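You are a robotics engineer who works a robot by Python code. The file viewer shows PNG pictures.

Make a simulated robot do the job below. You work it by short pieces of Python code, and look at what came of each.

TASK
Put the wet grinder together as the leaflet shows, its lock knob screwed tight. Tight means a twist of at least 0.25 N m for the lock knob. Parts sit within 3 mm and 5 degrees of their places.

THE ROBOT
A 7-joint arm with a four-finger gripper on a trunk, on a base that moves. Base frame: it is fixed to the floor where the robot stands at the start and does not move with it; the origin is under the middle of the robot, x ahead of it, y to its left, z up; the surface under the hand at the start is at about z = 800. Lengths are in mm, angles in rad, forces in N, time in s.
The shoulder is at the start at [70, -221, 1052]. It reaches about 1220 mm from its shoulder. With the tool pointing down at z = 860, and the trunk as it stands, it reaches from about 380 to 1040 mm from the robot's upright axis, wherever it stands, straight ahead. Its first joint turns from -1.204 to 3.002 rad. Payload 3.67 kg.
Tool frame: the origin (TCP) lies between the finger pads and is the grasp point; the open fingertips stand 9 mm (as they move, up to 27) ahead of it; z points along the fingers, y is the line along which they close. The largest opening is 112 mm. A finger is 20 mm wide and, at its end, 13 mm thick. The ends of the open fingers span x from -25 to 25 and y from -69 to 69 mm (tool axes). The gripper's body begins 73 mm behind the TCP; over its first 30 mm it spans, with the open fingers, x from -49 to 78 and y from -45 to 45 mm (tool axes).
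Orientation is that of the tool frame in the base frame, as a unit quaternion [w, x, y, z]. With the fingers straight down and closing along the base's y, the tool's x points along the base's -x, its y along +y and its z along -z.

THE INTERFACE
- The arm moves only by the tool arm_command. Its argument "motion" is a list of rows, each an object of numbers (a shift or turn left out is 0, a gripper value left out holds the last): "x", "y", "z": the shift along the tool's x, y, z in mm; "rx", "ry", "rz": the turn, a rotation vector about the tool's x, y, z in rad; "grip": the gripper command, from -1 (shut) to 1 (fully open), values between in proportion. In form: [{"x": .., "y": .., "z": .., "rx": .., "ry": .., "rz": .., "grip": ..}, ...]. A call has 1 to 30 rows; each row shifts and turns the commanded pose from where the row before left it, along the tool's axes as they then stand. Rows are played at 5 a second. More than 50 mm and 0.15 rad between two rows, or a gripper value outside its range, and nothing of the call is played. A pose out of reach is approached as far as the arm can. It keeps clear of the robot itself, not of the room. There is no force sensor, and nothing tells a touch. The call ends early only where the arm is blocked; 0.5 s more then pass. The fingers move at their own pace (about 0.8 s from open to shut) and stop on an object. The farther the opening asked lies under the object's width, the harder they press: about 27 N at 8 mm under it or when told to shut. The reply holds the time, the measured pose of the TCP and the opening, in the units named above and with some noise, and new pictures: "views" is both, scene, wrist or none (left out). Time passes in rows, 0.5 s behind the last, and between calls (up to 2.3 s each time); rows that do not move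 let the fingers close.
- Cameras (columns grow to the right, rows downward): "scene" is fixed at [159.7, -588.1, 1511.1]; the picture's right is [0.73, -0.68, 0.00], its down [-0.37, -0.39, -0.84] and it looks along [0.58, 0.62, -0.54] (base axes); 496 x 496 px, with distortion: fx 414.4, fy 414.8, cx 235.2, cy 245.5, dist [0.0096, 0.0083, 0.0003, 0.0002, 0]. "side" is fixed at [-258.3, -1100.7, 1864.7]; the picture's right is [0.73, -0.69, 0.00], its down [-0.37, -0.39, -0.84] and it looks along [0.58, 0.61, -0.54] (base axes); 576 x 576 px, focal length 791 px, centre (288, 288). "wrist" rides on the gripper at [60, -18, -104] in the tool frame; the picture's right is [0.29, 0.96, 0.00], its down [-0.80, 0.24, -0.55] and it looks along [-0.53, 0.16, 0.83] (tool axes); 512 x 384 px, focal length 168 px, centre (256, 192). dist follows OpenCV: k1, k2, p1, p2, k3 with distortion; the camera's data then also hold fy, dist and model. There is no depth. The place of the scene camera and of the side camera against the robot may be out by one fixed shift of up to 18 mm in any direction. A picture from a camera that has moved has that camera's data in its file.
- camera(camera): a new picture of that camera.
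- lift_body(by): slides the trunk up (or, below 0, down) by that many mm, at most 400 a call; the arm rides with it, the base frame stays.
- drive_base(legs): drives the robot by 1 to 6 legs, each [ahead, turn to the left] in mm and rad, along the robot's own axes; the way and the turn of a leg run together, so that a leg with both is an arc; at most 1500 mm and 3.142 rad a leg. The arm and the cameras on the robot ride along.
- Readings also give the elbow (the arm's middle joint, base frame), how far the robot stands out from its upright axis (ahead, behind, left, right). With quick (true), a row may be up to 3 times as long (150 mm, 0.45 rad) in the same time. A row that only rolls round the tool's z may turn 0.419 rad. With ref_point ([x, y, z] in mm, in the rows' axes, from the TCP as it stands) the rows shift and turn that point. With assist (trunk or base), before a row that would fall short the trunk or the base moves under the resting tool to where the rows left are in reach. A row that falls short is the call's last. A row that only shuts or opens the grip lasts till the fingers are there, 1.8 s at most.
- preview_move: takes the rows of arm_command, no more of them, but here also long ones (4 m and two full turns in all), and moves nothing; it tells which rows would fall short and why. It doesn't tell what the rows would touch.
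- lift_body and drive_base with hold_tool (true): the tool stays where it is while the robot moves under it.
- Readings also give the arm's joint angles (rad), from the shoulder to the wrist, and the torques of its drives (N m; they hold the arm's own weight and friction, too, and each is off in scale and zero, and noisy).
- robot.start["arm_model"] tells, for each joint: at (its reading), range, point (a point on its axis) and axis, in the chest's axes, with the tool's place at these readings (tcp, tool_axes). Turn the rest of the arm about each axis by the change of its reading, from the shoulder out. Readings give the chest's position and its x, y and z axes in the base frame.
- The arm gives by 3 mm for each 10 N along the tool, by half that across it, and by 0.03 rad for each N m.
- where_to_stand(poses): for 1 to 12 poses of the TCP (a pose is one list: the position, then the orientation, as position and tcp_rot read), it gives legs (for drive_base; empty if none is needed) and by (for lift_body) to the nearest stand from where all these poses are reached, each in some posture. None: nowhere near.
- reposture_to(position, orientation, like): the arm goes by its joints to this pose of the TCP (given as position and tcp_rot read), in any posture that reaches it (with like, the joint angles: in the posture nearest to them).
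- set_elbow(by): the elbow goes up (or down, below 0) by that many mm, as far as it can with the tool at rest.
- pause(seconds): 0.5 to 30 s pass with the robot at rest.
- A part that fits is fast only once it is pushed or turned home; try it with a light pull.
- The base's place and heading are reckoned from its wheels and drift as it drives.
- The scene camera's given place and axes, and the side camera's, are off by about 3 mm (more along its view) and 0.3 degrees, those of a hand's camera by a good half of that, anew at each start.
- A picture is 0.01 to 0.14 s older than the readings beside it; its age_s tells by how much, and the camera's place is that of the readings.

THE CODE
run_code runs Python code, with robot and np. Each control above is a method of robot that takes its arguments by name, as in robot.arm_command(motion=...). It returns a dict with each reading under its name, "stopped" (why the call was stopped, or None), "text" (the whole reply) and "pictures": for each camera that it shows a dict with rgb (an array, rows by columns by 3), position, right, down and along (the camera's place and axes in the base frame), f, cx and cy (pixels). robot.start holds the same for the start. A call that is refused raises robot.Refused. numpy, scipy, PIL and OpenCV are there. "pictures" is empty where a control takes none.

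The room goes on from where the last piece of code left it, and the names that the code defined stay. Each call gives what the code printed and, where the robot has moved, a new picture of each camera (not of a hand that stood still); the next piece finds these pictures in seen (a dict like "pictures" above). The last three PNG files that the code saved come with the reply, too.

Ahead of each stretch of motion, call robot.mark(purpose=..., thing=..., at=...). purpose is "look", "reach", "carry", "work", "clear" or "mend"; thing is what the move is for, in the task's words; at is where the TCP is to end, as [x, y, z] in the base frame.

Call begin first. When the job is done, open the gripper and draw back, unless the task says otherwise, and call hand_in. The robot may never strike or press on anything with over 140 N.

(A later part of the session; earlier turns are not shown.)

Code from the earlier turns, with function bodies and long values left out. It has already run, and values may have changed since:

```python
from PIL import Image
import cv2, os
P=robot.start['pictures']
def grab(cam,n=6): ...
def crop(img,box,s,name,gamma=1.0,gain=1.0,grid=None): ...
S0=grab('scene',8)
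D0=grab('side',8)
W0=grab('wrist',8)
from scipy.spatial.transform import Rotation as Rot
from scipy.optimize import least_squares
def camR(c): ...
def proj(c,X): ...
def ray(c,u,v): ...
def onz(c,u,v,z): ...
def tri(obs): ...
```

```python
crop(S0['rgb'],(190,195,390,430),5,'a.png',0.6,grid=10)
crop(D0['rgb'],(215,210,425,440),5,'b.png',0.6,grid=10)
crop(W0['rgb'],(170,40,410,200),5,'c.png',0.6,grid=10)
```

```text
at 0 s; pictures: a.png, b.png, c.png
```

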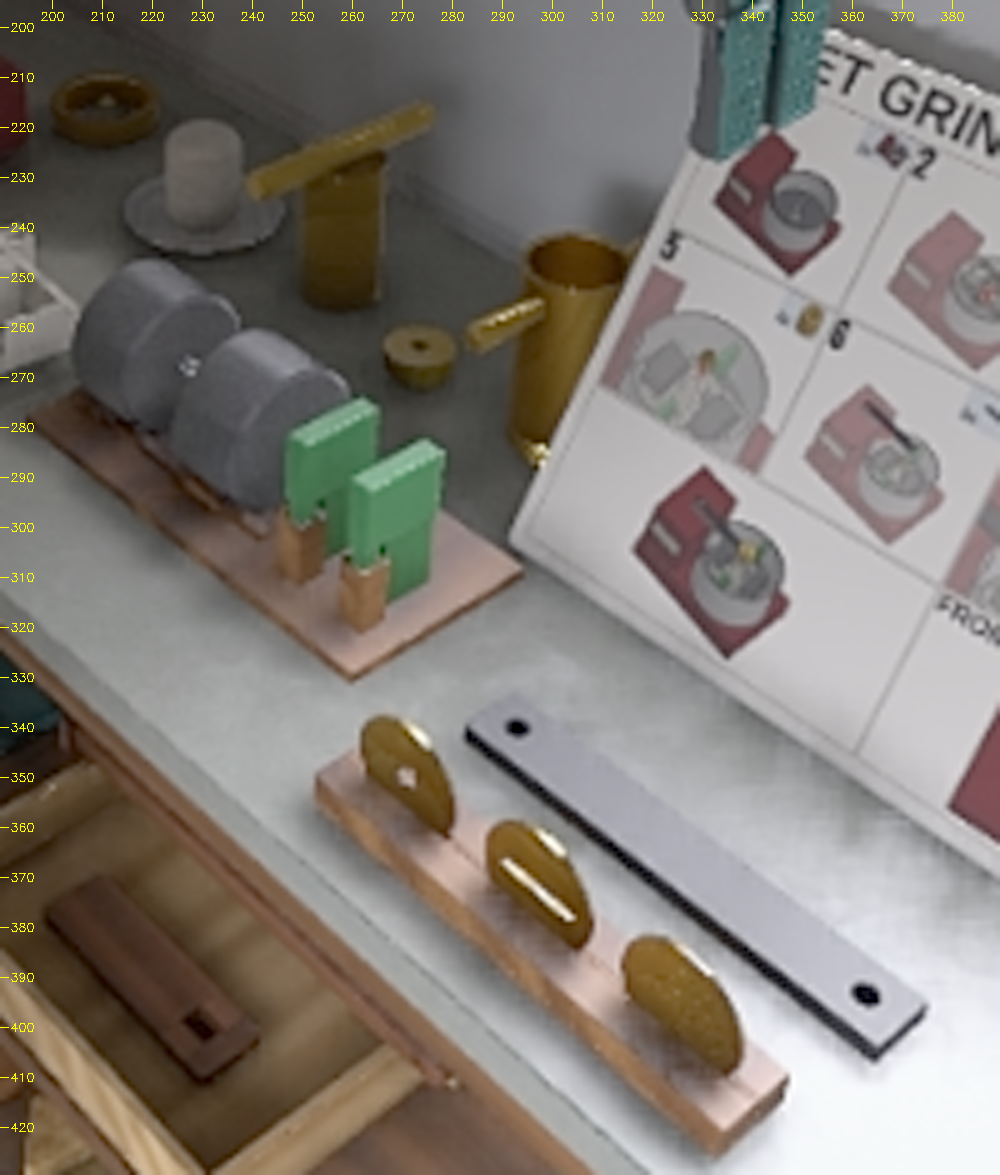

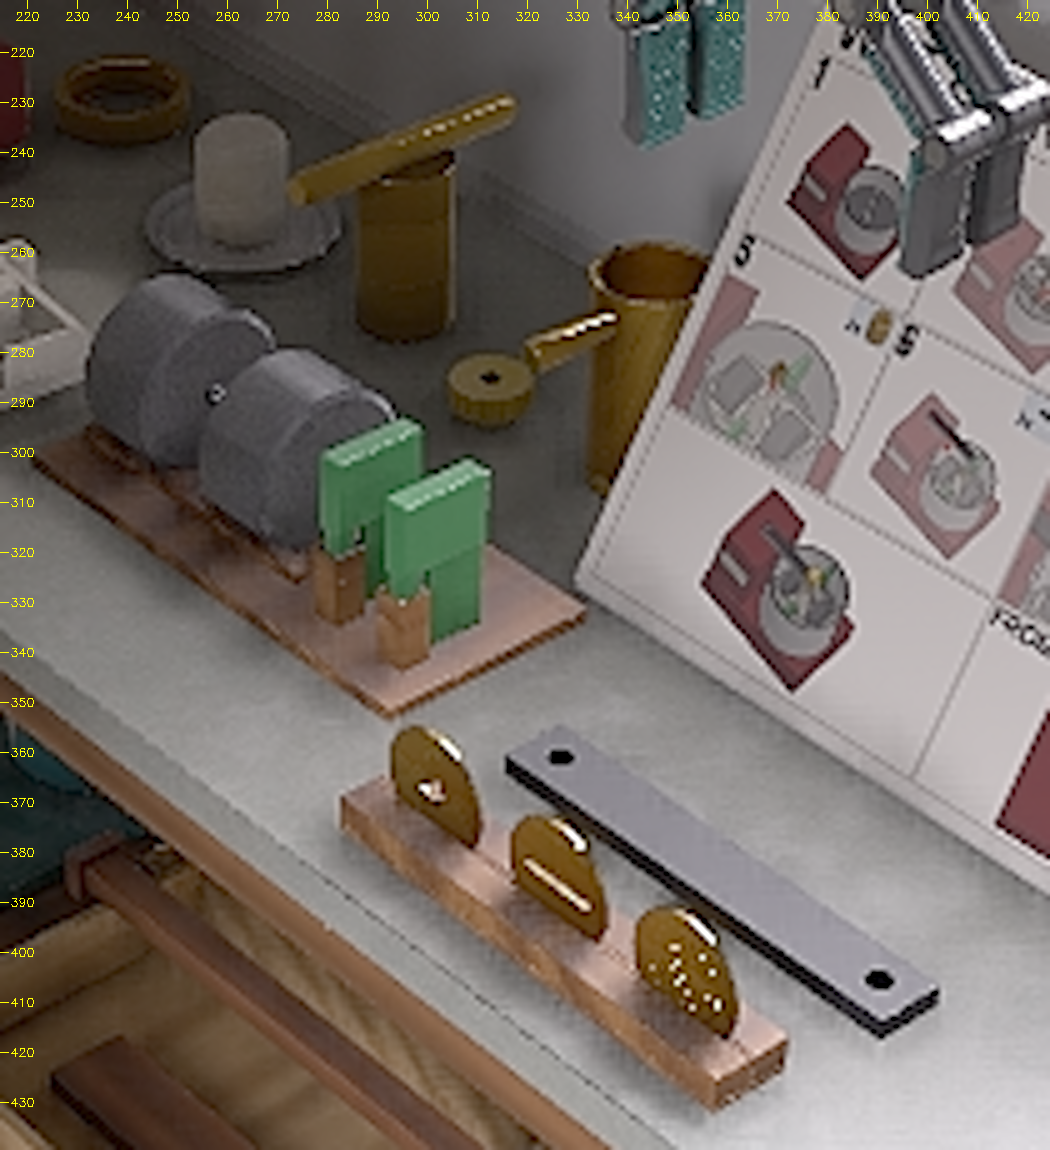

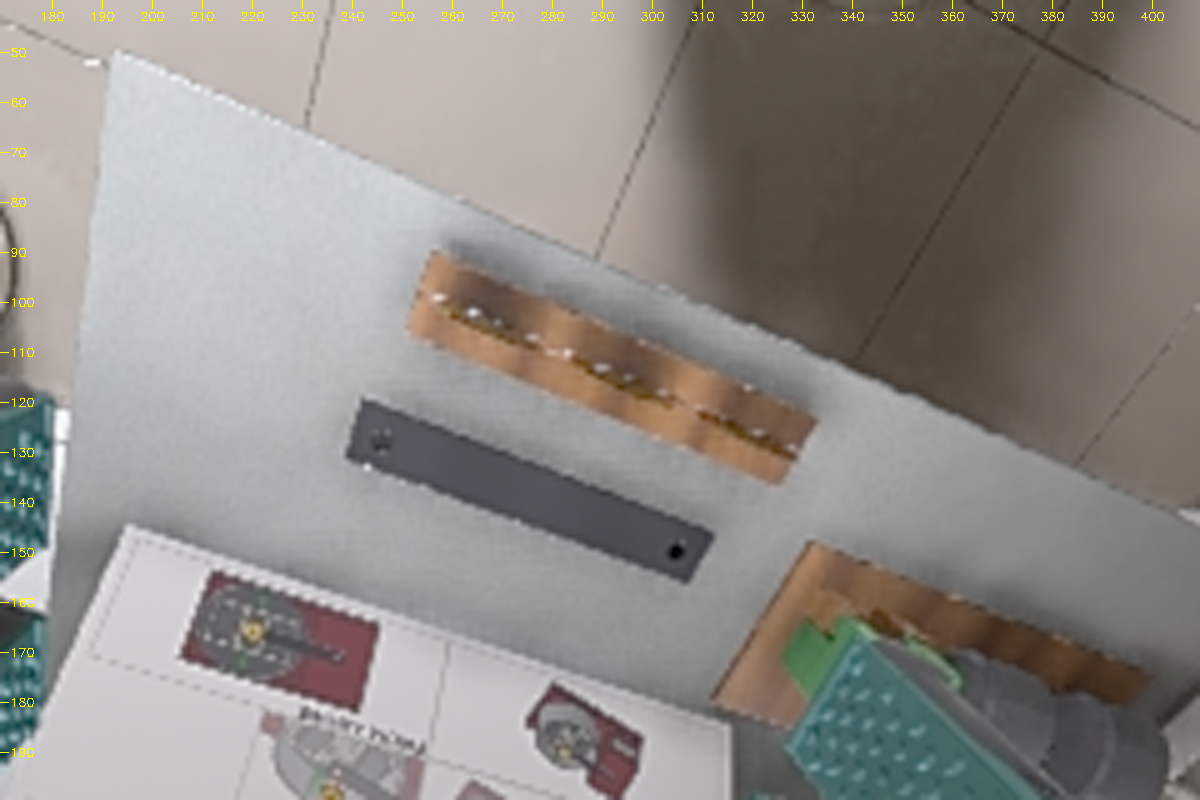

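```python
def s1(X,Y): return (190+X/5,195+Y/5)
def d1(X,Y): return (215+X/5,210+Y/5)
def w1(X,Y): return (170+X/5,40+Y/5)
def s2(X,Y): return (70+X/7,130+Y/7)
def d2(X,Y): return (100+X/6,120+Y/6)
def w2(X,Y): return (390+X/8,150+Y/8)
pts={
'armholeA':(s1(517,728),d1(561,757),w1(676,551)),
'armholeB':(s1(866,993),d1(879,979),w1(380,440)),
'boardc1':(s1(352,678),d1(390,714),w1(812,541)),
'boardc2':(s1(523,570),d1(586,611),w1(711,703)),
'boardc3':(s1(26,416),d1(32,458),w1(1153,677)),
'hubtop':(s2(720,735),d2(567,789),w2(442,420)),
'holdercorner':(s2(716,1024),d2(570,1075),w2(275,136)),
'socketnear':(s2(590,875),d2(436,928),w2(492,235)),
'leafc':(s1(510,543),d1(575,583),w1(733,723)),
'rackc':(s1(720,1129),d1(715,1085),w1(432,251)),
}
for k,(a,b,c) in pts.items():
    print(k,tri([(S0,*a),(W0,*c)]),tri([(D0,*b),(W0,*c)]),tri([(S0,*a),(D0,*b)])[0])
print('pin',tri([(S0,*s2(292,88)),(D0,*d2(91,104))]))
print('shaft top',tri([(S0,*s2(478,178)),(D0,*d2(314,208))]))
for nm,p,z in [('knob',s1(420,346),825),('ring',s1(105,105),815),('candle',s1(205,215),805),('plunger',s1(342,295),800),('stone1',s1(190,367),850)]:
    print(nm,onz(S0,*p,z))
```

```text
armholeA (array([ 713.648, -178.621,  831.289]), [array([-2.32, -1.34]), array([-2.09, -0.09])]) (array([ 717.233, -177.913,  827.466]), [array([-3.52, -0.93]), array([-2.7 ,  0.65])]) [ 726.691 -177.492  818.566]
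armholeB (array([ 707.03 , -361.324,  823.877]), [array([-3.91, -0.73]), array([-2.6 ,  0.63])]) (array([ 710.456, -360.596,  819.201]), [array([-4.13,  0.38]), array([-2.54,  1.53])]) [ 714.895 -366.573  820.605]
boardc1 (array([ 685.288, -104.023,  828.626]), [array([-1.84, -1.53]), array([-2.  , -0.32])]) (array([ 687.677, -104.522,  827.029]), [array([-3.05, -1.55]), array([-2.77,  0.21])]) [ 696.725 -102.002  815.842]
boardc2 (array([ 800.58 , -110.066,  829.272]), [array([-1.82, -1.22]), array([-1.7 , -0.27])]) (array([ 805.882, -107.976,  823.758]), [array([-3.14, -0.87]), array([-2.31,  0.4 ])]) [ 820.351 -102.736  810.231]
boardc3 (array([700.062, 154.401, 830.108]), [array([-0.52, -0.94]), array([-1.01, -0.48])]) (array([699.42 , 147.663, 834.111]), [array([-1.11, -1.63]), array([-1.71, -0.6 ])]) [697.481 145.007 832.508]
hubtop (array([719.851, 273.521, 905.321]), [array([-0.09, -0.25]), array([-0.29, -0.19])]) (array([717.786, 263.383, 911.722]), [array([-0.11, -0.34]), array([-0.32, -0.2 ])]) [672.223 199.729 955.807]
holdercorner (array([653.631, 194.799, 837.801]), [array([-0.41, -0.83]), array([-0.95, -0.44])]) (array([653.205, 187.629, 842.165]), [array([-0.81, -1.43]), array([-1.53, -0.57])]) [640.833 170.143 853.466]
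socketnear (array([660.287, 287.174, 857.792]), [array([-0.15, -0.35]), array([-0.43, -0.23])]) (array([659.441, 278.986, 863.701]), [array([-0.16, -0.37]), array([-0.38, -0.18])]) [634.449 241.268 890.366]
leafc (array([808.111, -93.317, 833.494]), [array([-2.27, -1.7 ]), array([-2.2 , -0.46])]) (array([814.7  , -90.222, 826.826]), [array([-3.81, -1.23]), array([-2.87,  0.35])]) [830.332 -85.725 811.982]
rackc (array([ 612.141, -359.488,  829.422]), [array([-3.85, -1.18]), array([-2.83,  0.57])]) (array([ 614.663, -359.409,  823.903]), [array([-4.33, -0.28]), array([-3.06,  1.59])]) [ 622.303 -362.972  820.262]
pin (array([ 780.9  ,  678.77 , 1062.719]), [array([ 0.47, -0.73]), array([-0.64,  0.9 ])])
shaft top (array([ 765.98 ,  485.669, 1075.265]), [array([ 0.87, -1.24]), array([-1.08,  1.47])])
knob [910.46   53.335 825.   ]
ring [977.896 415.315 815.   ]
candle [939.836 269.259 805.   ]
plunger [943.169 147.053 800.   ]
stone1 [776.073 102.293 850.   ]
at 0 s; pictures: none, as the robot has not moved
```

```python
AM=robot.start['arm_model']
def fk(q):
    R=np.eye(3);t=np.zeros(3);pts=[]
    for i in range(7):
        a=np.array(AM['axis'][i]);p=np.array(AM['point'][i])
        Ri=Rot.from_rotvec(a/np.linalg.norm(a)*(q[i]-AM['at'][i])).as_matrix()
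        pts.append(R@p+t)
        t=R@(p-Ri@p)+t;R=R@Ri
    return R@np.array(AM['tcp'])+t,R@np.array(AM['tool_axes']).T,pts
def Rz(a): return Rot.from_rotvec([0,0,a]).as_matrix()
RD=np.diag([-1.,1,-1])
def down(yaw): return Rz(yaw)@RD
def quat(R):
    x,y,z,w=Rot.from_matrix(R).as_quat(); return [w,x,y,z]
def q2R(q): return Rot.from_quat([q[1],q[2],q[3],q[0]]).as_matrix()
lo=np.array(AM['range'])[:,0];hi=np.array(AM['range'])[:,1]
def ik(p,R,head,cz=1052,q0=None,base=(0,0)):
    q0=np.clip(np.array(AM['at']) if q0 is None else q0,lo+1e-3,hi-1e-3)
    pc=Rz(-head)@(np.array(p)-[base[0],base[1],cz]);Rc=Rz(-head)@R
    def f(q):
        a,b,_=fk(q); return np.r_[a-pc,300*Rot.from_matrix(b@Rc.T).as_rotvec(),0.5*(q-q0)]
    s=least_squares(f,q0,bounds=(lo,hi))
    return s.x,np.linalg.norm(s.fun[:6]),Rz(head)@fk(s.x)[2][3]+[base[0],base[1],cz]
T=[(720,270,880),(750,480,1150),(750,480,980),(750,570,1050),(710,-270,820),(760,60,870),(910,50,830),(730,-60,880)]
for h in (0.6,0.8):
    print(h)
    for p in T:
        for yaw in (0,np.pi/2):
            q,e,el=ik(p,down(yaw),h);print(p,round(yaw,2),q,round(e,1),el.round())
print(robot.where_to_stand(poses=[list(p)+quat(down(0)) for p in T]))
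```

```text
0.6
(720, 270, 880) 0 [ 2.486 -0.254 -0.151  1.8    0.437 -0.75   0.304] 0.0 [ 389.  150. 1430.]
(720, 270, 880) 1.57 [ 2.489  0.069  0.134  1.8   -0.209 -0.709 -0.746] 0.0 [ 484.   26. 1443.]
(750, 480, 1150) 0 [ 2.454 -0.325 -0.141  1.055  0.345 -1.416  0.642] 0.0 [ 373.  183. 1411.]
(750, 480, 1150) 1.57 [ 2.454 -0.167  0.147  1.055  0.035 -1.384 -0.758] 0.0 [ 422.  132. 1425.]
(750, 480, 980) 0 [ 2.357 -0.363 -0.13   1.243  0.385 -1.138  0.599] 0.0 [ 386.  215. 1372.]
(750, 480, 980) 1.57 [ 2.353 -0.162  0.169  1.243 -0.008 -1.097 -0.734] 0.0 [ 452.  151. 1388.]
(750, 570, 1050) 0 [ 2.252 -0.374 -0.126  0.873  0.339 -1.378  0.748] 0.0 [ 408.  236. 1330.]
(750, 570, 1050) 1.57 [ 2.252 -0.263  0.123  0.873  0.069 -1.354 -0.703] 0.0 [ 444.  205. 1339.]
(710, -270, 820) 0 [ 2.722  0.417 -0.748  2.146  0.015 -0.413 -0.25 ] 0.0 [ 491. -215. 1466.]
(710, -270, 820) 1.57 [ 2.957  0.653 -0.671  2.146 -0.756 -0.541 -1.134] 0.0 [ 455. -361. 1439.]
(760, 60, 870) 0 [ 2.545  0.007 -0.322  1.973  0.303 -0.617  0.077] 0.0 [ 456.   26. 1463.]
(760, 60, 870) 1.57 [ 2.613  0.337 -0.081  1.973 -0.421 -0.639 -0.871] 0.0 [ 511. -130. 1457.]
(910, 50, 830) 0 [ 2.325  0.142 -0.347  1.591  0.232 -0.75   0.089] 0.0 [ 559.   10. 1379.]
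(910, 50, 830) 1.57 [ 2.384  0.415 -0.065  1.591 -0.363 -0.77  -1.045] 0.0 [ 593. -119. 1372.]
(730, -60, 880) 0 [ 2.657  0.122 -0.456  2.115  0.209 -0.55  -0.038] 0.0 [ 449.  -57. 1492.]
(730, -60, 880) 1.57 [ 2.785  0.451 -0.262  2.115 -0.552 -0.618 -0.926] 0.0 [ 476. -227. 1475.]
0.8
(720, 270, 880) 0 [ 2.515 -0.108 -0.305  1.914  0.422 -0.687  0.275] 0.0 [ 406.  166. 1451.]
(720, 270, 880) 1.57 [ 2.573  0.223 -0.042  1.914 -0.27  -0.659 -0.712] 0.0 [ 502.   33. 1460.]
(750, 480, 1150) 0 [ 2.517 -0.198 -0.267  1.232  0.323 -1.342  0.616] 0.0 [ 369.  196. 1447.]
(750, 480, 1150) 1.57 [ 2.54   0.006  0.045  1.232 -0.031 -1.309 -0.729] 0.0 [ 434.  128. 1460.]
(750, 480, 980) 0 [ 2.402 -0.22  -0.249  1.405  0.378 -1.064  0.568] 0.0 [ 389.  234. 1405.]
(750, 480, 980) 1.57 [ 2.425  0.021  0.061  1.404 -0.065 -1.023 -0.704] 0.0 [ 471.  155. 1420.]
(750, 570, 1050) 0 [ 2.33  -0.233 -0.228  1.093  0.34  -1.28   0.706] 0.0 [ 401.  256. 1376.]
(750, 570, 1050) 1.57 [ 2.344 -0.071  0.057  1.093  0.01  -1.249 -0.683] 0.0 [ 455.  208. 1388.]
(710, -270, 820) 0 [ 2.873  0.508 -1.048  2.177 -0.012 -0.395 -0.308] 0.0 [ 502. -203. 1471.]
(710, -270, 820) 1.57 [ 2.967  0.556 -1.038  2.177 -0.291 -0.41  -1.624] 0.0 [ 487. -248. 1468.]
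(760, 60, 870) 0 [ 2.611  0.146 -0.521  2.062  0.27  -0.566  0.049] 0.0 [ 474.   36. 1478.]
(760, 60, 870) 1.57 [ 2.759  0.461 -0.327  2.062 -0.492 -0.609 -0.849] 0.0 [ 523. -126. 1467.]
(910, 50, 830) 0 [ 2.417  0.312 -0.517  1.689  0.202 -0.694  0.059] 0.0 [ 577.   23. 1398.]
(910, 50, 830) 1.57 [ 2.548  0.594 -0.277  1.689 -0.451 -0.736 -1.01 ] 0.0 [ 608. -121. 1385.]
(730, -60, 880) 0 [ 2.744  0.236 -0.695  2.184  0.169 -0.512 -0.071] 0.0 [ 464.  -47. 1502.]
(730, -60, 880) 1.57 [ 2.965  0.521 -0.562  2.184 -0.606 -0.598 -0.934] 0.0 [ 480. -219. 1481.]
{'stopped': None, 'text': 'legs: [[0.0, 1.326], [309.2, 0.0], [0.0, -1.326]]\nby: 0.0', 'legs': [[0.0, 1.326], [309.2, 0.0], [0.0, -1.326]], 'by': 0.0, 'pictures': {}}
at 0 s; pictures: scene, wrist, side
```

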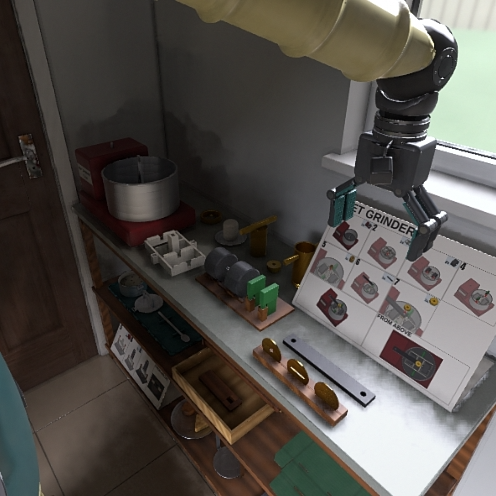

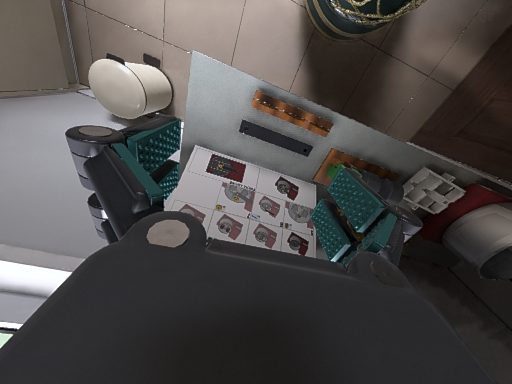

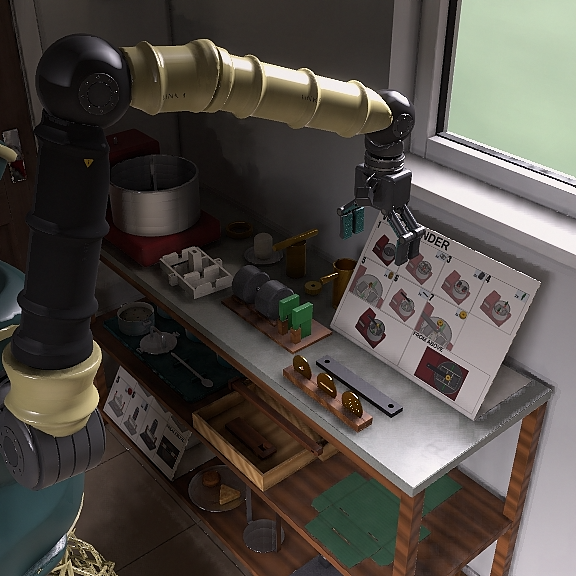

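```python
def rect(img,src,name,size=(1500,1150),gamma=1.0):
    H=cv2.getPerspectiveTransform(np.float32(src),np.float32([[50,200],[size[0]-400,200],[size[0]-400,size[1]-50],[50,size[1]-50]]))
    a=cv2.warpPerspective(img.astype(np.float32),H,size,flags=cv2.INTER_LANCZOS4)
    a=np.clip((a-10)*1.45,0,255).astype(np.uint8);Image.fromarray(a).save(name)
crop(S0['rgb'],(305,225,405,335),11,'a.png',1.0,1.4)
crop(S0['rgb'],(375,240,496,395),8,'b.png',1.0,1.4)
crop(D0['rgb'],(405,250,540,410),8,'c.png',1.0,1.4)
```

```text
at 0 s; pictures: a.png, b.png, c.png
```

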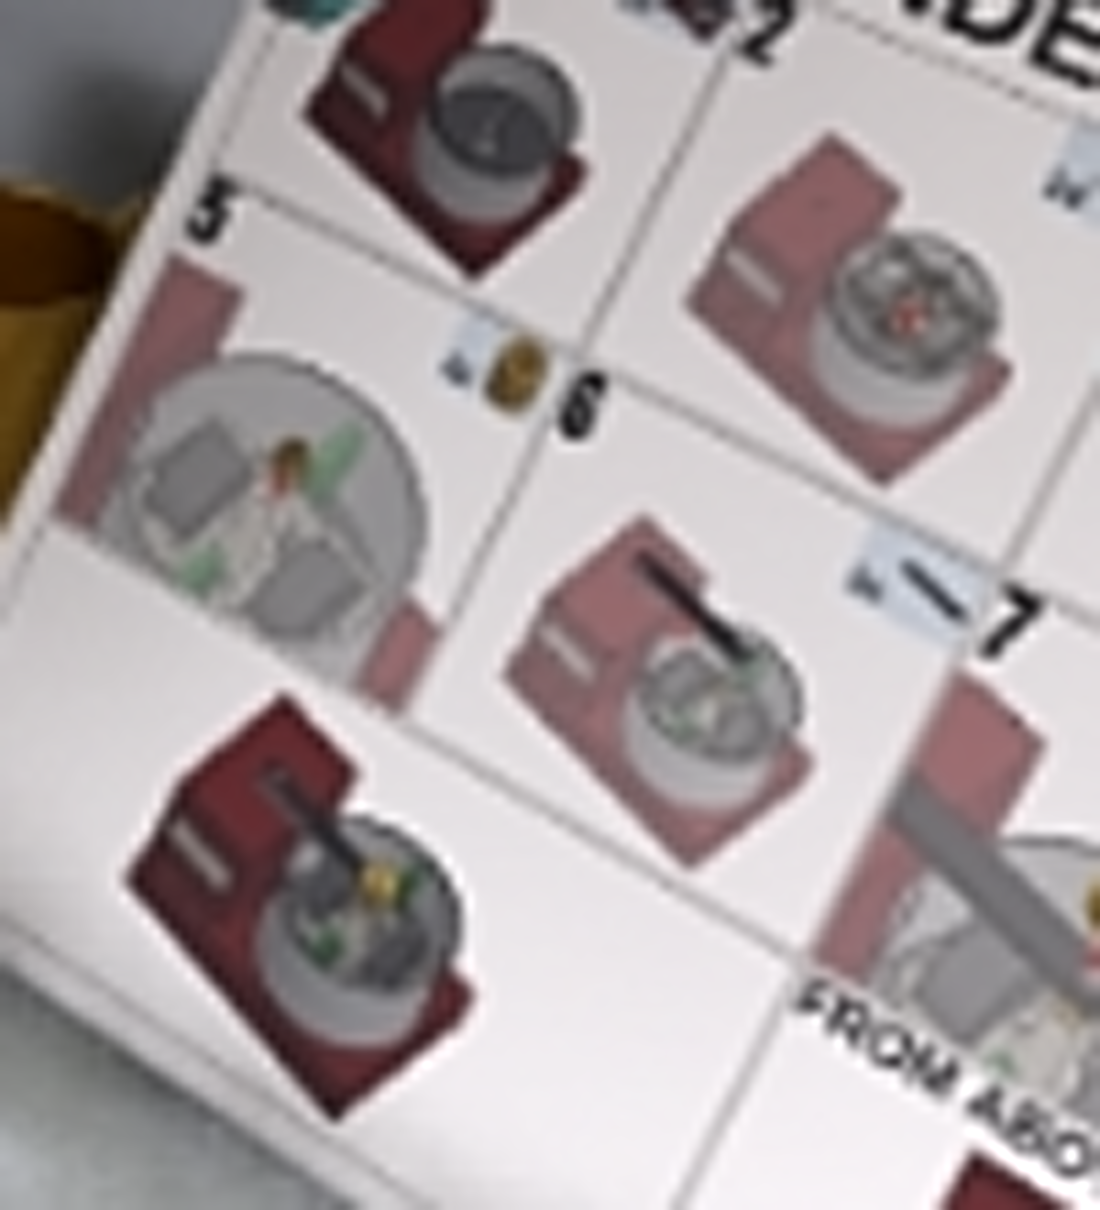

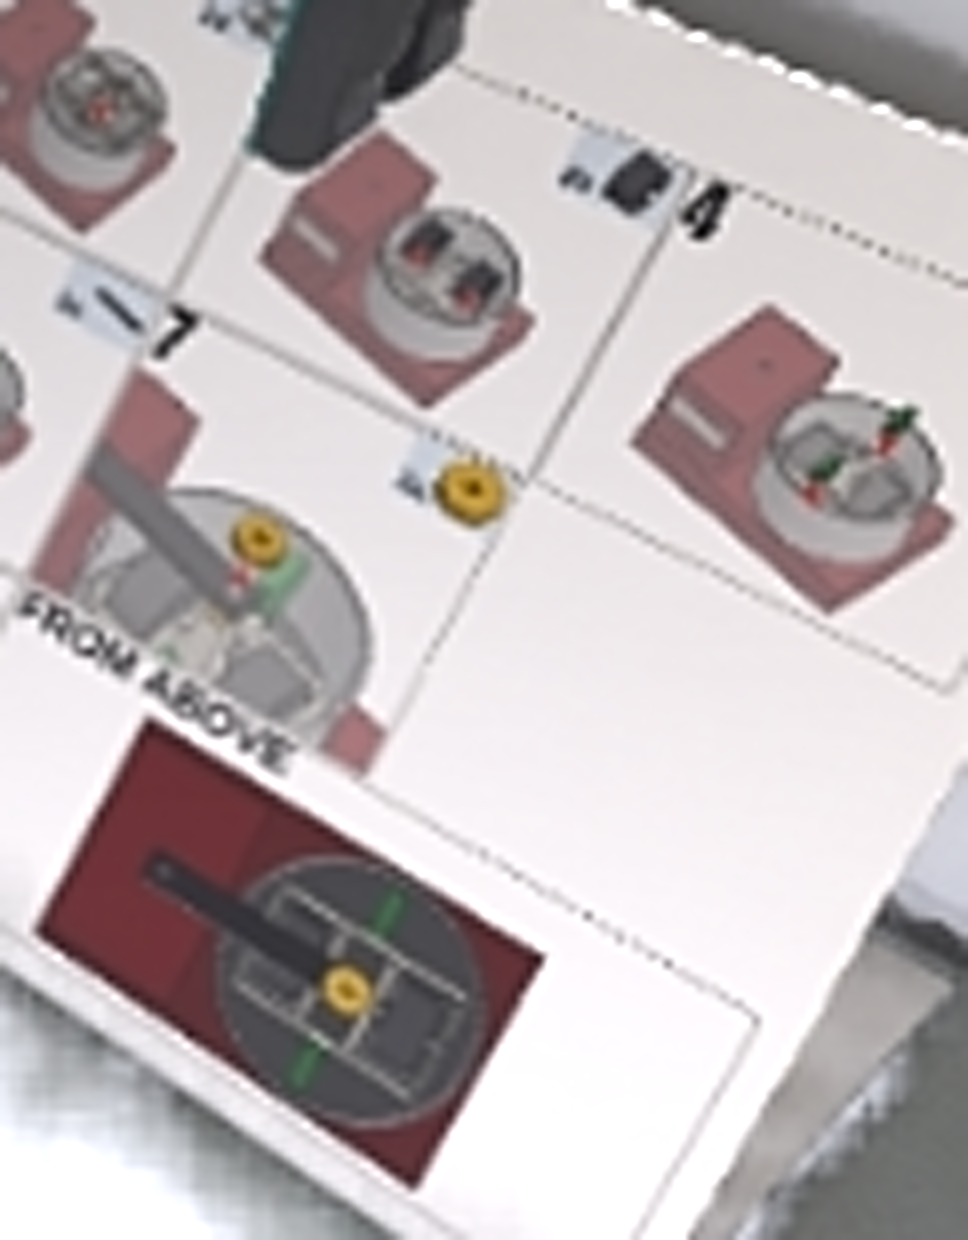

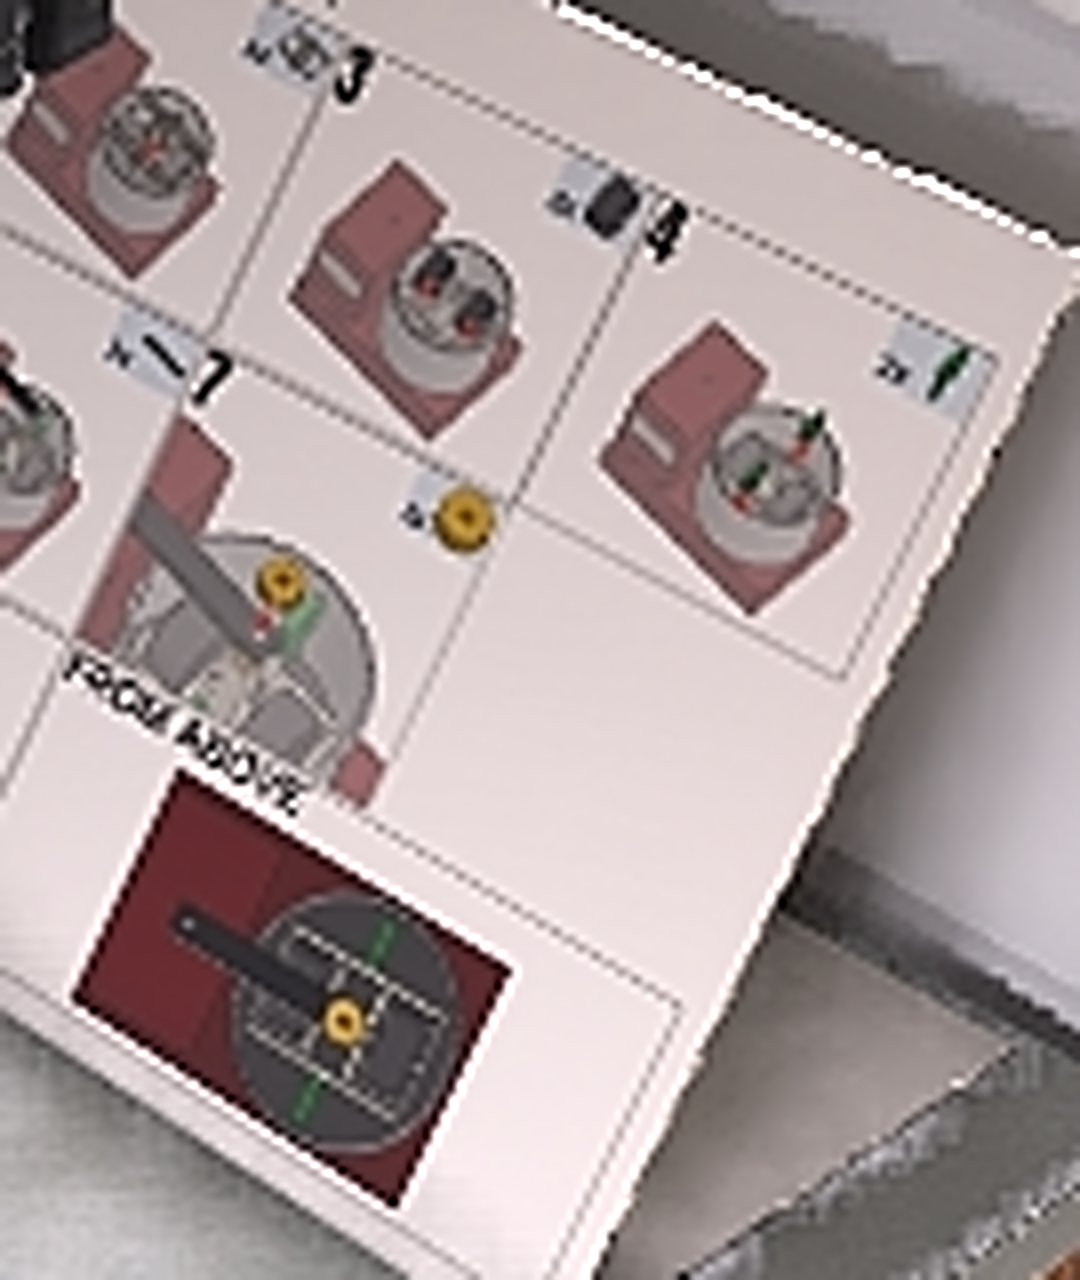

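```python
robot.mark(purpose='reach',thing='stone holder',at=[700,230,1205])
r=robot.drive_base(legs=[[0,0.8]])
print(r['text'])
S1=grab('scene',6);D1=grab('side',6);W1=grab('wrist',6)
for c in (S1,D1,W1): print(c['position'],c['along'])
crop(W1['rgb'],(0,0,512,300),2.6,'a.png',0.6,grid=20)
```

```text
clock: 3.0
position: [693.2, 242.8, 1205.7]
tcp_rot: [0.0, -0.398, 0.917, 0.0]
opening: 112.0
joint angles: [2.96, 0.005, -0.227, 1.74, 0.038, -1.223, -0.237]
joint torques: [17.61, -5.07, -0.51, -20.0, 0.1, -0.14, 0.04]
elbow: [306.7, -15.1, 1556.7]
trunk travel left (down, up): [-500.0, 340.0]
robot x, y, heading: [2.7, -1.1, 0.818]
stands out: [706.0, 280.0, 300.0, 419.0]
chest position: [0.1, -0.4, 1051.6]
chest axes: [[0.683, 0.7304, -0.0001], [-0.7304, 0.683, 0.0005], [0.0004, -0.0003, 1.0]]
[ 159.7 -588.  1511.1] [ 0.576  0.618 -0.536]
[ -258.3 -1100.7  1864.7] [ 0.579  0.613 -0.537]
[ 663.9  184.4 1310.9] [ 0.245  0.497 -0.833]
at 3 s; pictures: scene, wrist, side, a.png
```

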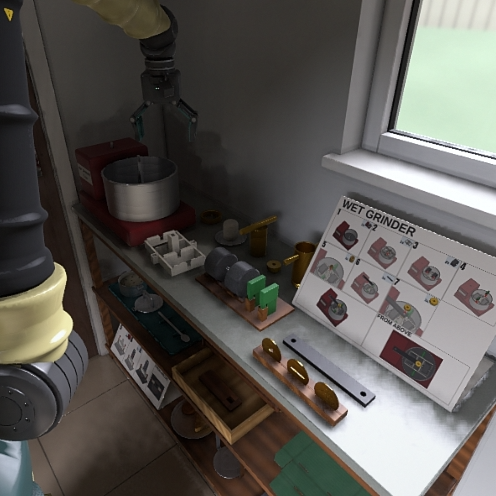

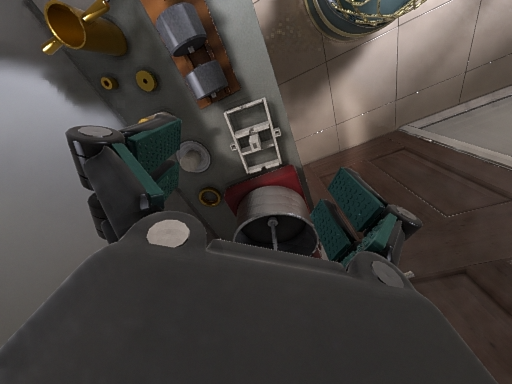

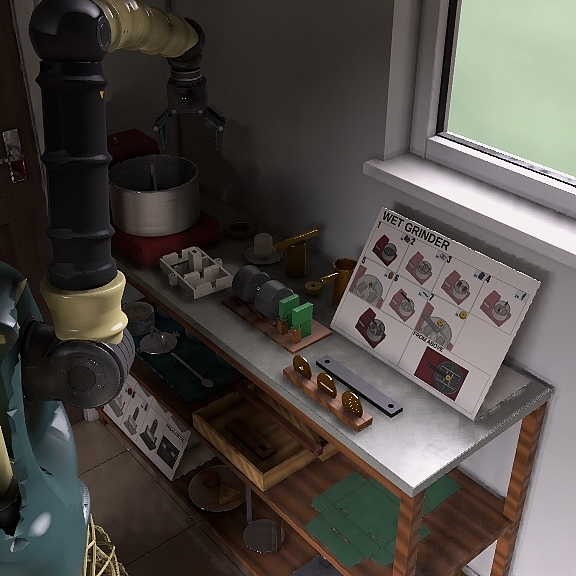

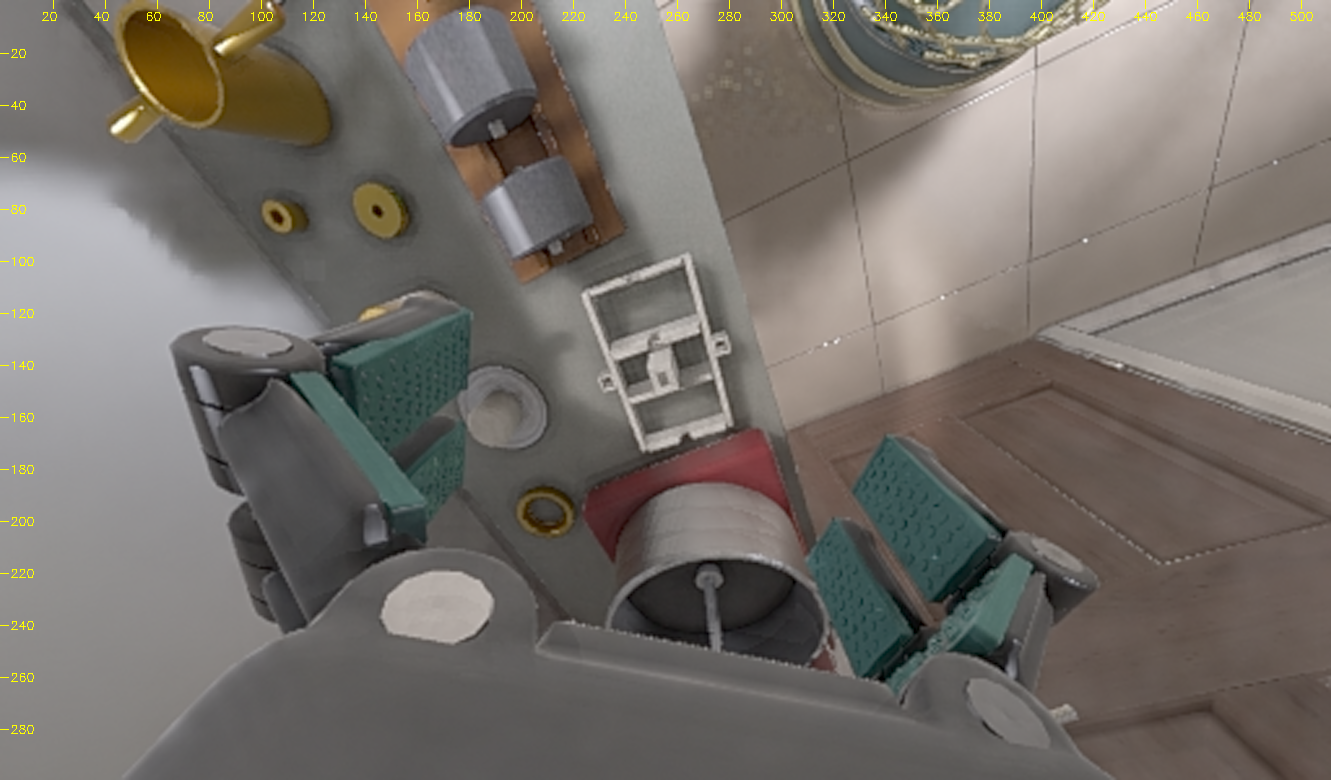

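```python
crop(W1['rgb'],(210,85,330,260),7,'a.png',0.6,grid=10)
crop(W1['rgb'],(85,0,250,120),7,'b.png',0.6,grid=10)
crop(S1['rgb'],(110,20,220,160),7,'c.png',0.5,grid=10)
```

```text
at 3 s; pictures: a.png, b.png, c.png
```

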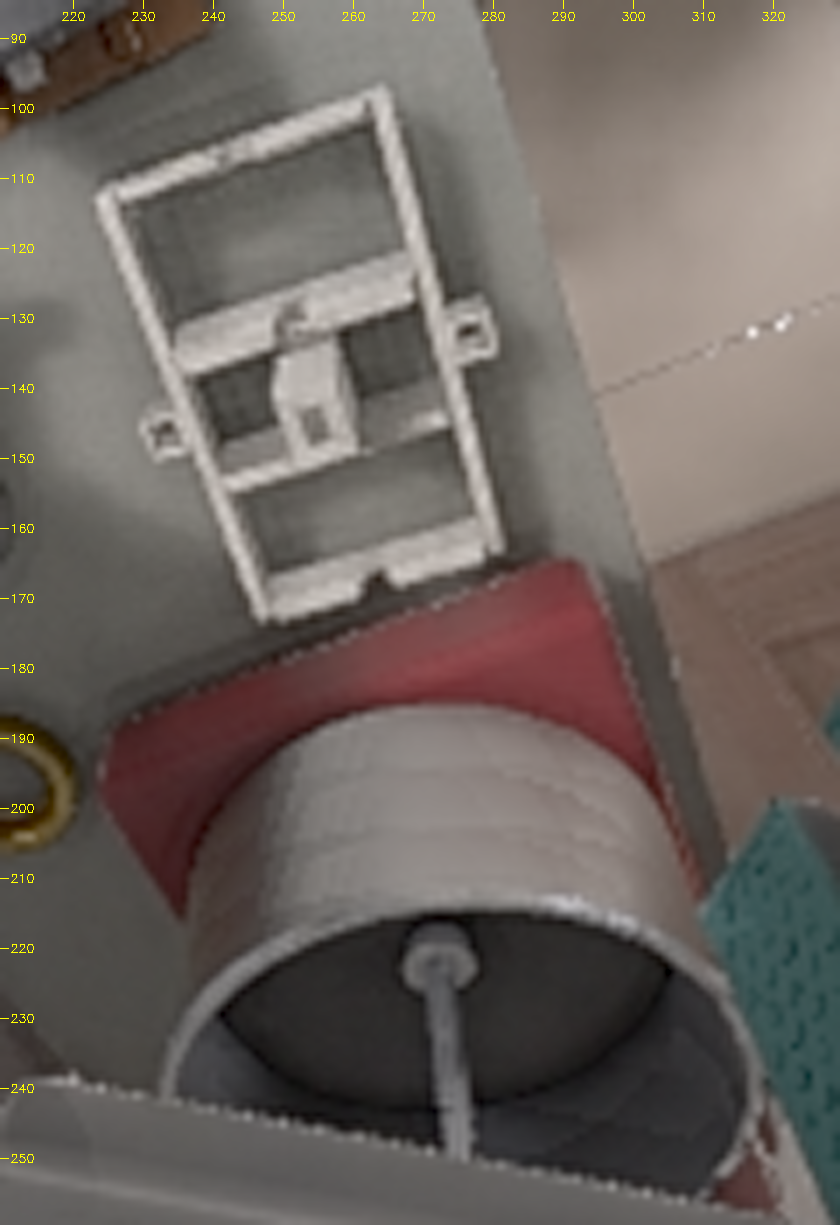

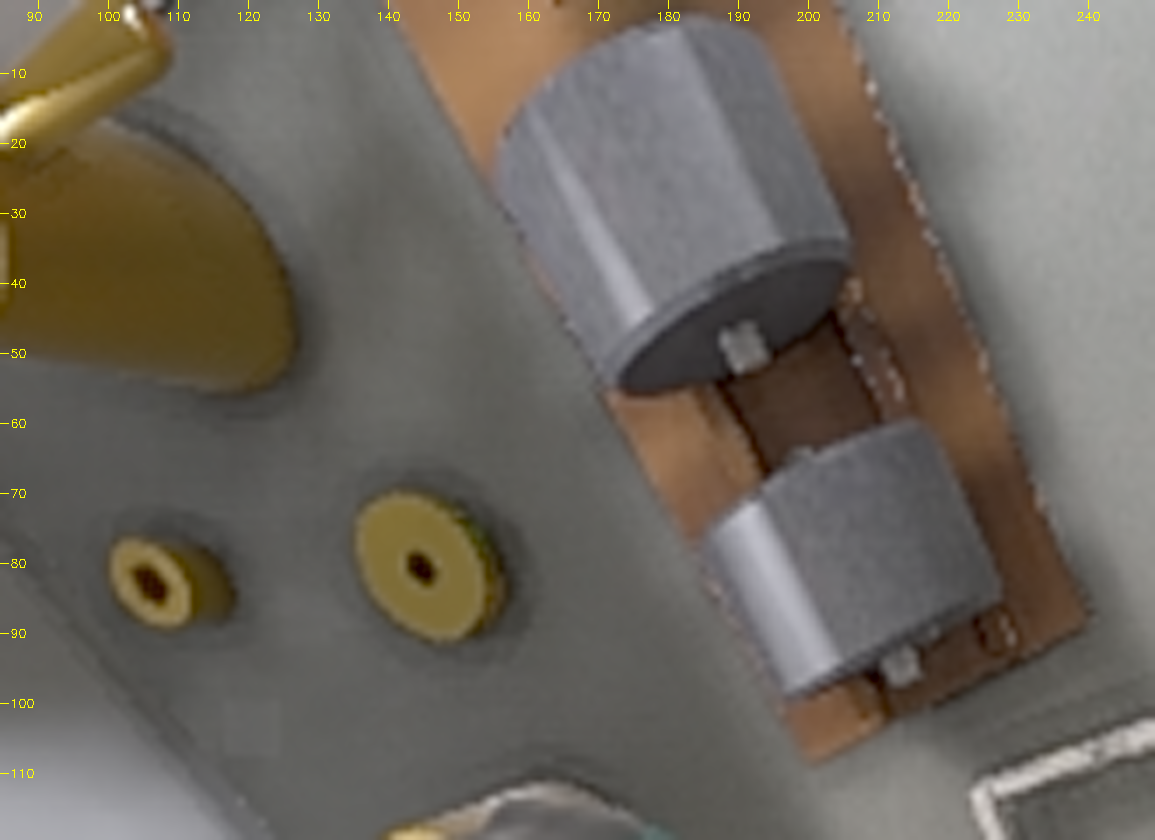

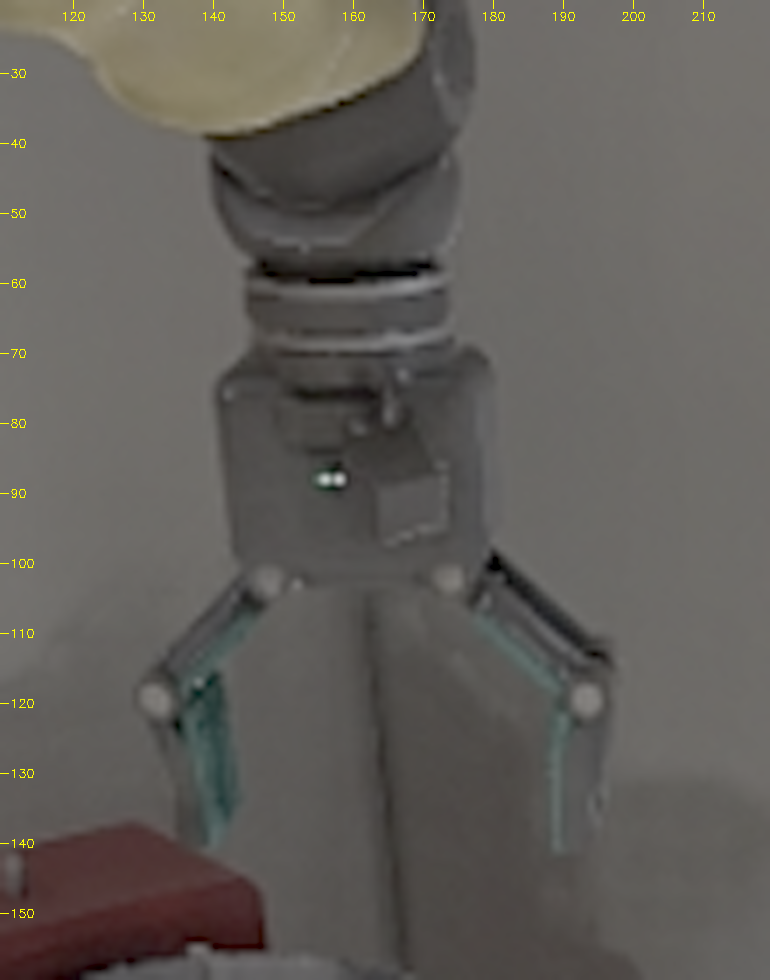

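```python
def w3(X,Y): return (210+X/7,85+Y/7)
def w4(X,Y): return (85+X/7,Y/7)
obs={
'hubtop':[(S0,*s2(720,735)),(D0,*d2(567,789)),(W0,*w2(442,420)),(W1,*w3(314,425))],
'socketnear':[(S0,*s2(590,875)),(D0,*d2(436,928)),(W0,*w2(492,235)),(W1,*w3(474,334))],
'socketfar':[(W0,*w2(205,462)),(W1,*w3(162,435))],
'boardc3':[(S0,*s1(26,416)),(D0,*d1(32,458)),(W0,*w1(1153,677)),(W1,*w4(1094,612))],
'knob':[(S0,*s1(420,346)),(D0,*d1(490,377)),(W1,*w4(420,567))],
'cornerfarnear':[(S0,*s2(520,778)),(D0,*d2(358,833)),(W0,*w2(610,333)),(W1,*w3(503,550))],
}
for k,o in obs.items():
    print(k,tri(o)); 
    ww=[x for x in o if x[0] is W0 or x[0] is W1]
    if len(ww)>1: print('   wrist only',tri(ww))
for z in (850,860,870):
    print(z,[onz(W1,*w3(*p),z).round(1) for p in [(385,87),(95,195),(258,622),(503,550)]])
print('collar',[onz(W1,*w3(440,965),z) for z in (880,900,920)])
print('sleeve',[onz(W1,*w4(150,583),z) for z in (830,840,850)])
```

```text
hubtop (array([732.146, 299.973, 889.03 ]), [array([-1.53, -0.34]), array([-3.99,  0.29]), array([-2.04,  1.58]), array([-2.93, -1.99])])
   wrist only (array([727.994, 309.611, 883.266]), [array([-0.21,  0.16]), array([ 0.25, -0.09])])
socketnear (array([668.157, 308.089, 844.85 ]), [array([-1.43, -0.59]), array([-3.74,  0.39]), array([-1.51,  1.5 ]), array([-2.83, -2.  ])])
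   wrist only (array([663.535, 318.388, 837.425]), [array([ 0.04, -0.06]), array([-0.07,  0.03])])
socketfar (array([791.843, 298.757, 838.722]), [array([-0.24,  0.26]), array([ 0.37, -0.15])])
   wrist only (array([791.843, 298.757, 838.722]), [array([-0.24,  0.26]), array([ 0.37, -0.15])])
boardc3 (array([709.942, 174.483, 811.542]), [array([-1.84, -0.21]), array([-4.34,  0.09]), array([-2.21,  0.95]), array([-3.67, -1.72])])
   wrist only (array([704.567, 181.631, 808.984]), [array([ 0.19, -0.23]), array([-0.33,  0.13])])
knob (array([916.629,  61.214, 816.576]), [array([-0.72,  0.41]), array([-1.94,  1.32]), array([-3.83,  0.04])])
cornerfarnear (array([690.363, 395.444, 844.858]), [array([-1.25, -1.03]), array([-4.02,  0.03]), array([-1.98,  1.32]), array([-2.47, -2.16])])
   wrist only (array([686.351, 408.813, 837.362]), [array([-0.13,  0.07]), array([ 0.11, -0.02])])
850 [array([659.4, 225. , 850. ]), array([766.6, 209.6, 850. ]), array([795. , 386.9, 850. ]), array([686.1, 402.8, 850. ])]
860 [array([659.5, 224.1, 860. ]), array([764.4, 209.1, 860. ]), array([792.1, 382.5, 860. ]), array([685.6, 398. , 860. ])]
870 [array([659.6, 223.2, 870. ]), array([762.2, 208.5, 870. ]), array([789.3, 378.1, 870. ]), array([685.1, 393.3, 870. ])]
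collar [array([795.397, 584.223, 880.   ]), array([789.293, 565.666, 900.   ]), array([783.19 , 547.108, 920.   ])]
sleeve [array([988.037,  30.825, 830.   ]), array([981.297,  34.019, 840.   ]), array([974.556,  37.212, 850.   ])]
at 3 s; pictures: none, as the robot has not moved
```

```python
from scipy.spatial.transform import Slerp
ST={'p':np.array(r['position'],float),'R':down(0.818),'g':1.0}
LOG=[]
def gopen(w): return float(np.clip(2*w/112-1,-1,1))
def mkrows(poses,p=None,R=None):
    p=ST['p'].copy() if p is None else p;R=ST['R'].copy() if R is None else R
    rows=[]
    for (p2,R2,g) in poses:
        d=R.T@(np.asarray(p2)-p);w=Rot.from_matrix(R.T@R2).as_rotvec()
        row=dict(x=d[0],y=d[1],z=d[2],rx=w[0],ry=w[1],rz=w[2])
        if g is not None: row['grip']=g
        rows.append({k:float(v) for k,v in row.items()});p=np.asarray(p2,float);R=R2
    return rows
def plan(wps,v=45,w=0.13,blend=40,vend=None,acc=18):
    # wps: list of (p,R or None,grip or None); rounded polyline, eased speed
    P=[ST['p'].copy()];Rs=[ST['R']];G=[ST['g']]
    for a in wps:
        P.append(np.array(a[0],float));Rs.append(Rs[-1] if len(a)<2 or a[1] is None else a[1]);G.append(G[-1] if len(a)<3 or a[2] is None else a[2])
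    L=[max(np.linalg.norm(P[i+1]-P[i]),Rot.from_matrix(Rs[i].T@Rs[i+1]).magnitude()*v/w,1e-3) for i in range(len(P)-1)]
    s=np.r_[0,np.cumsum(L)];P=np.array(P)
    sl=Slerp(s,Rot.from_matrix(np.array(Rs)))
    def lin(t): return np.array([np.interp(t,s,P[:,k]) for k in range(3)])
    def pos(t):
        for i in range(1,len(s)-1):
            b=min(blend,L[i-1]/2,L[i]/2)
            if abs(t-s[i])<b:
                u=(t-s[i]+b)/(2*b);return (1-u)**2*lin(s[i]-b)+2*u*(1-u)*P[i]+u*u*lin(s[i]+b)
        return lin(t)
    n=1
    while True:
        st=np.array([min(v,acc*(i+1),(vend or acc)+acc*(n-1-i)) for i in range(n)],float)
        if st.sum()>=s[-1]: break
        n+=1
    ts=np.minimum(np.cumsum(st)*s[-1]/st.sum(),s[-1])
    return [(pos(t),sl(t).as_matrix(),float(np.interp(t,s,G))) for t in ts]
def play(poses,views='none',**kw):
    out=None
    for i in range(0,len(poses),30):
        ch=poses[i:i+30]
        out=robot.arm_command(motion=mkrows(ch),views=views,**kw)
        ST['p']=np.array(ch[-1][0],float);ST['R']=ch[-1][1]
        if ch[-1][2] is not None: ST['g']=ch[-1][2]
        LOG.append({k:v for k,v in out.items() if k!='pictures'})
        if out['stopped']:
            print('STOPPED',out['text']);break
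    status(out);return out
def status(o):
    Rm=q2R(o['tcp_rot'])
    print('t',o['clock'],'pos',o['position'],'err',(np.array(o['position'])-ST['p']).round(1),'roterr',Rot.from_matrix(Rm@ST['R'].T).as_rotvec().round(4),'open',o['opening'],'\n  tq',o['joint torques'],'q',o['joint angles'],'chest',o['chest position'])
def go(wps,**kw): return play(plan(wps,**kw))
def preview(wps,**kw):
    ps=plan(wps,**kw);print(len(ps),robot.preview_move(motion=mkrows(ps[:30]))['text'])
def grab(cam,n=6):
    ps=[robot.camera(camera=cam)['pictures'][cam] for i in range(n)]
    q=dict(ps[-1]); q['rgb']=np.mean([p['rgb'].astype(np.float32) for p in ps],0)
    for k in('position','right','down','along'): q[k]=np.mean([p[k] for p in ps],0)
    q['cmd']=(ST['p'].copy(),ST['R'].copy());q['rd']=LOG[-1] if LOG else None
    q['spread']=np.std([p['position'] for p in ps],0)
    return q
wp=[((728,310,1100),down(-0.152),gopen(56))]
preview(wp)
robot.mark(purpose='reach',thing='stone holder',at=[728,310,875])
o=go(wp)
W2=grab('wrist');S2=grab('scene');D2=grab('side');print(W2['spread'])
crop(W2['rgb'],(100,20,512,280),3.2,'a.png',0.6,grid=20)
```

```text
10 every row is in reach
t 5.6 pos [726.7, 310.1, 1099.3] err [-1.3  0.1 -0.7] roterr [ 0.001  0.006 -0.   ] open 56.1 
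  tq [24.19, 1.75, -7.32, -17.63, -0.06, -0.05, -0.01] q [2.707, -0.194, -0.387, 1.709, 0.368, -1.114, 0.513] chest [-0.0, -0.1, 1051.6]
[0. 0. 0.]
at 6 s; pictures: scene, wrist, side, a.png
```

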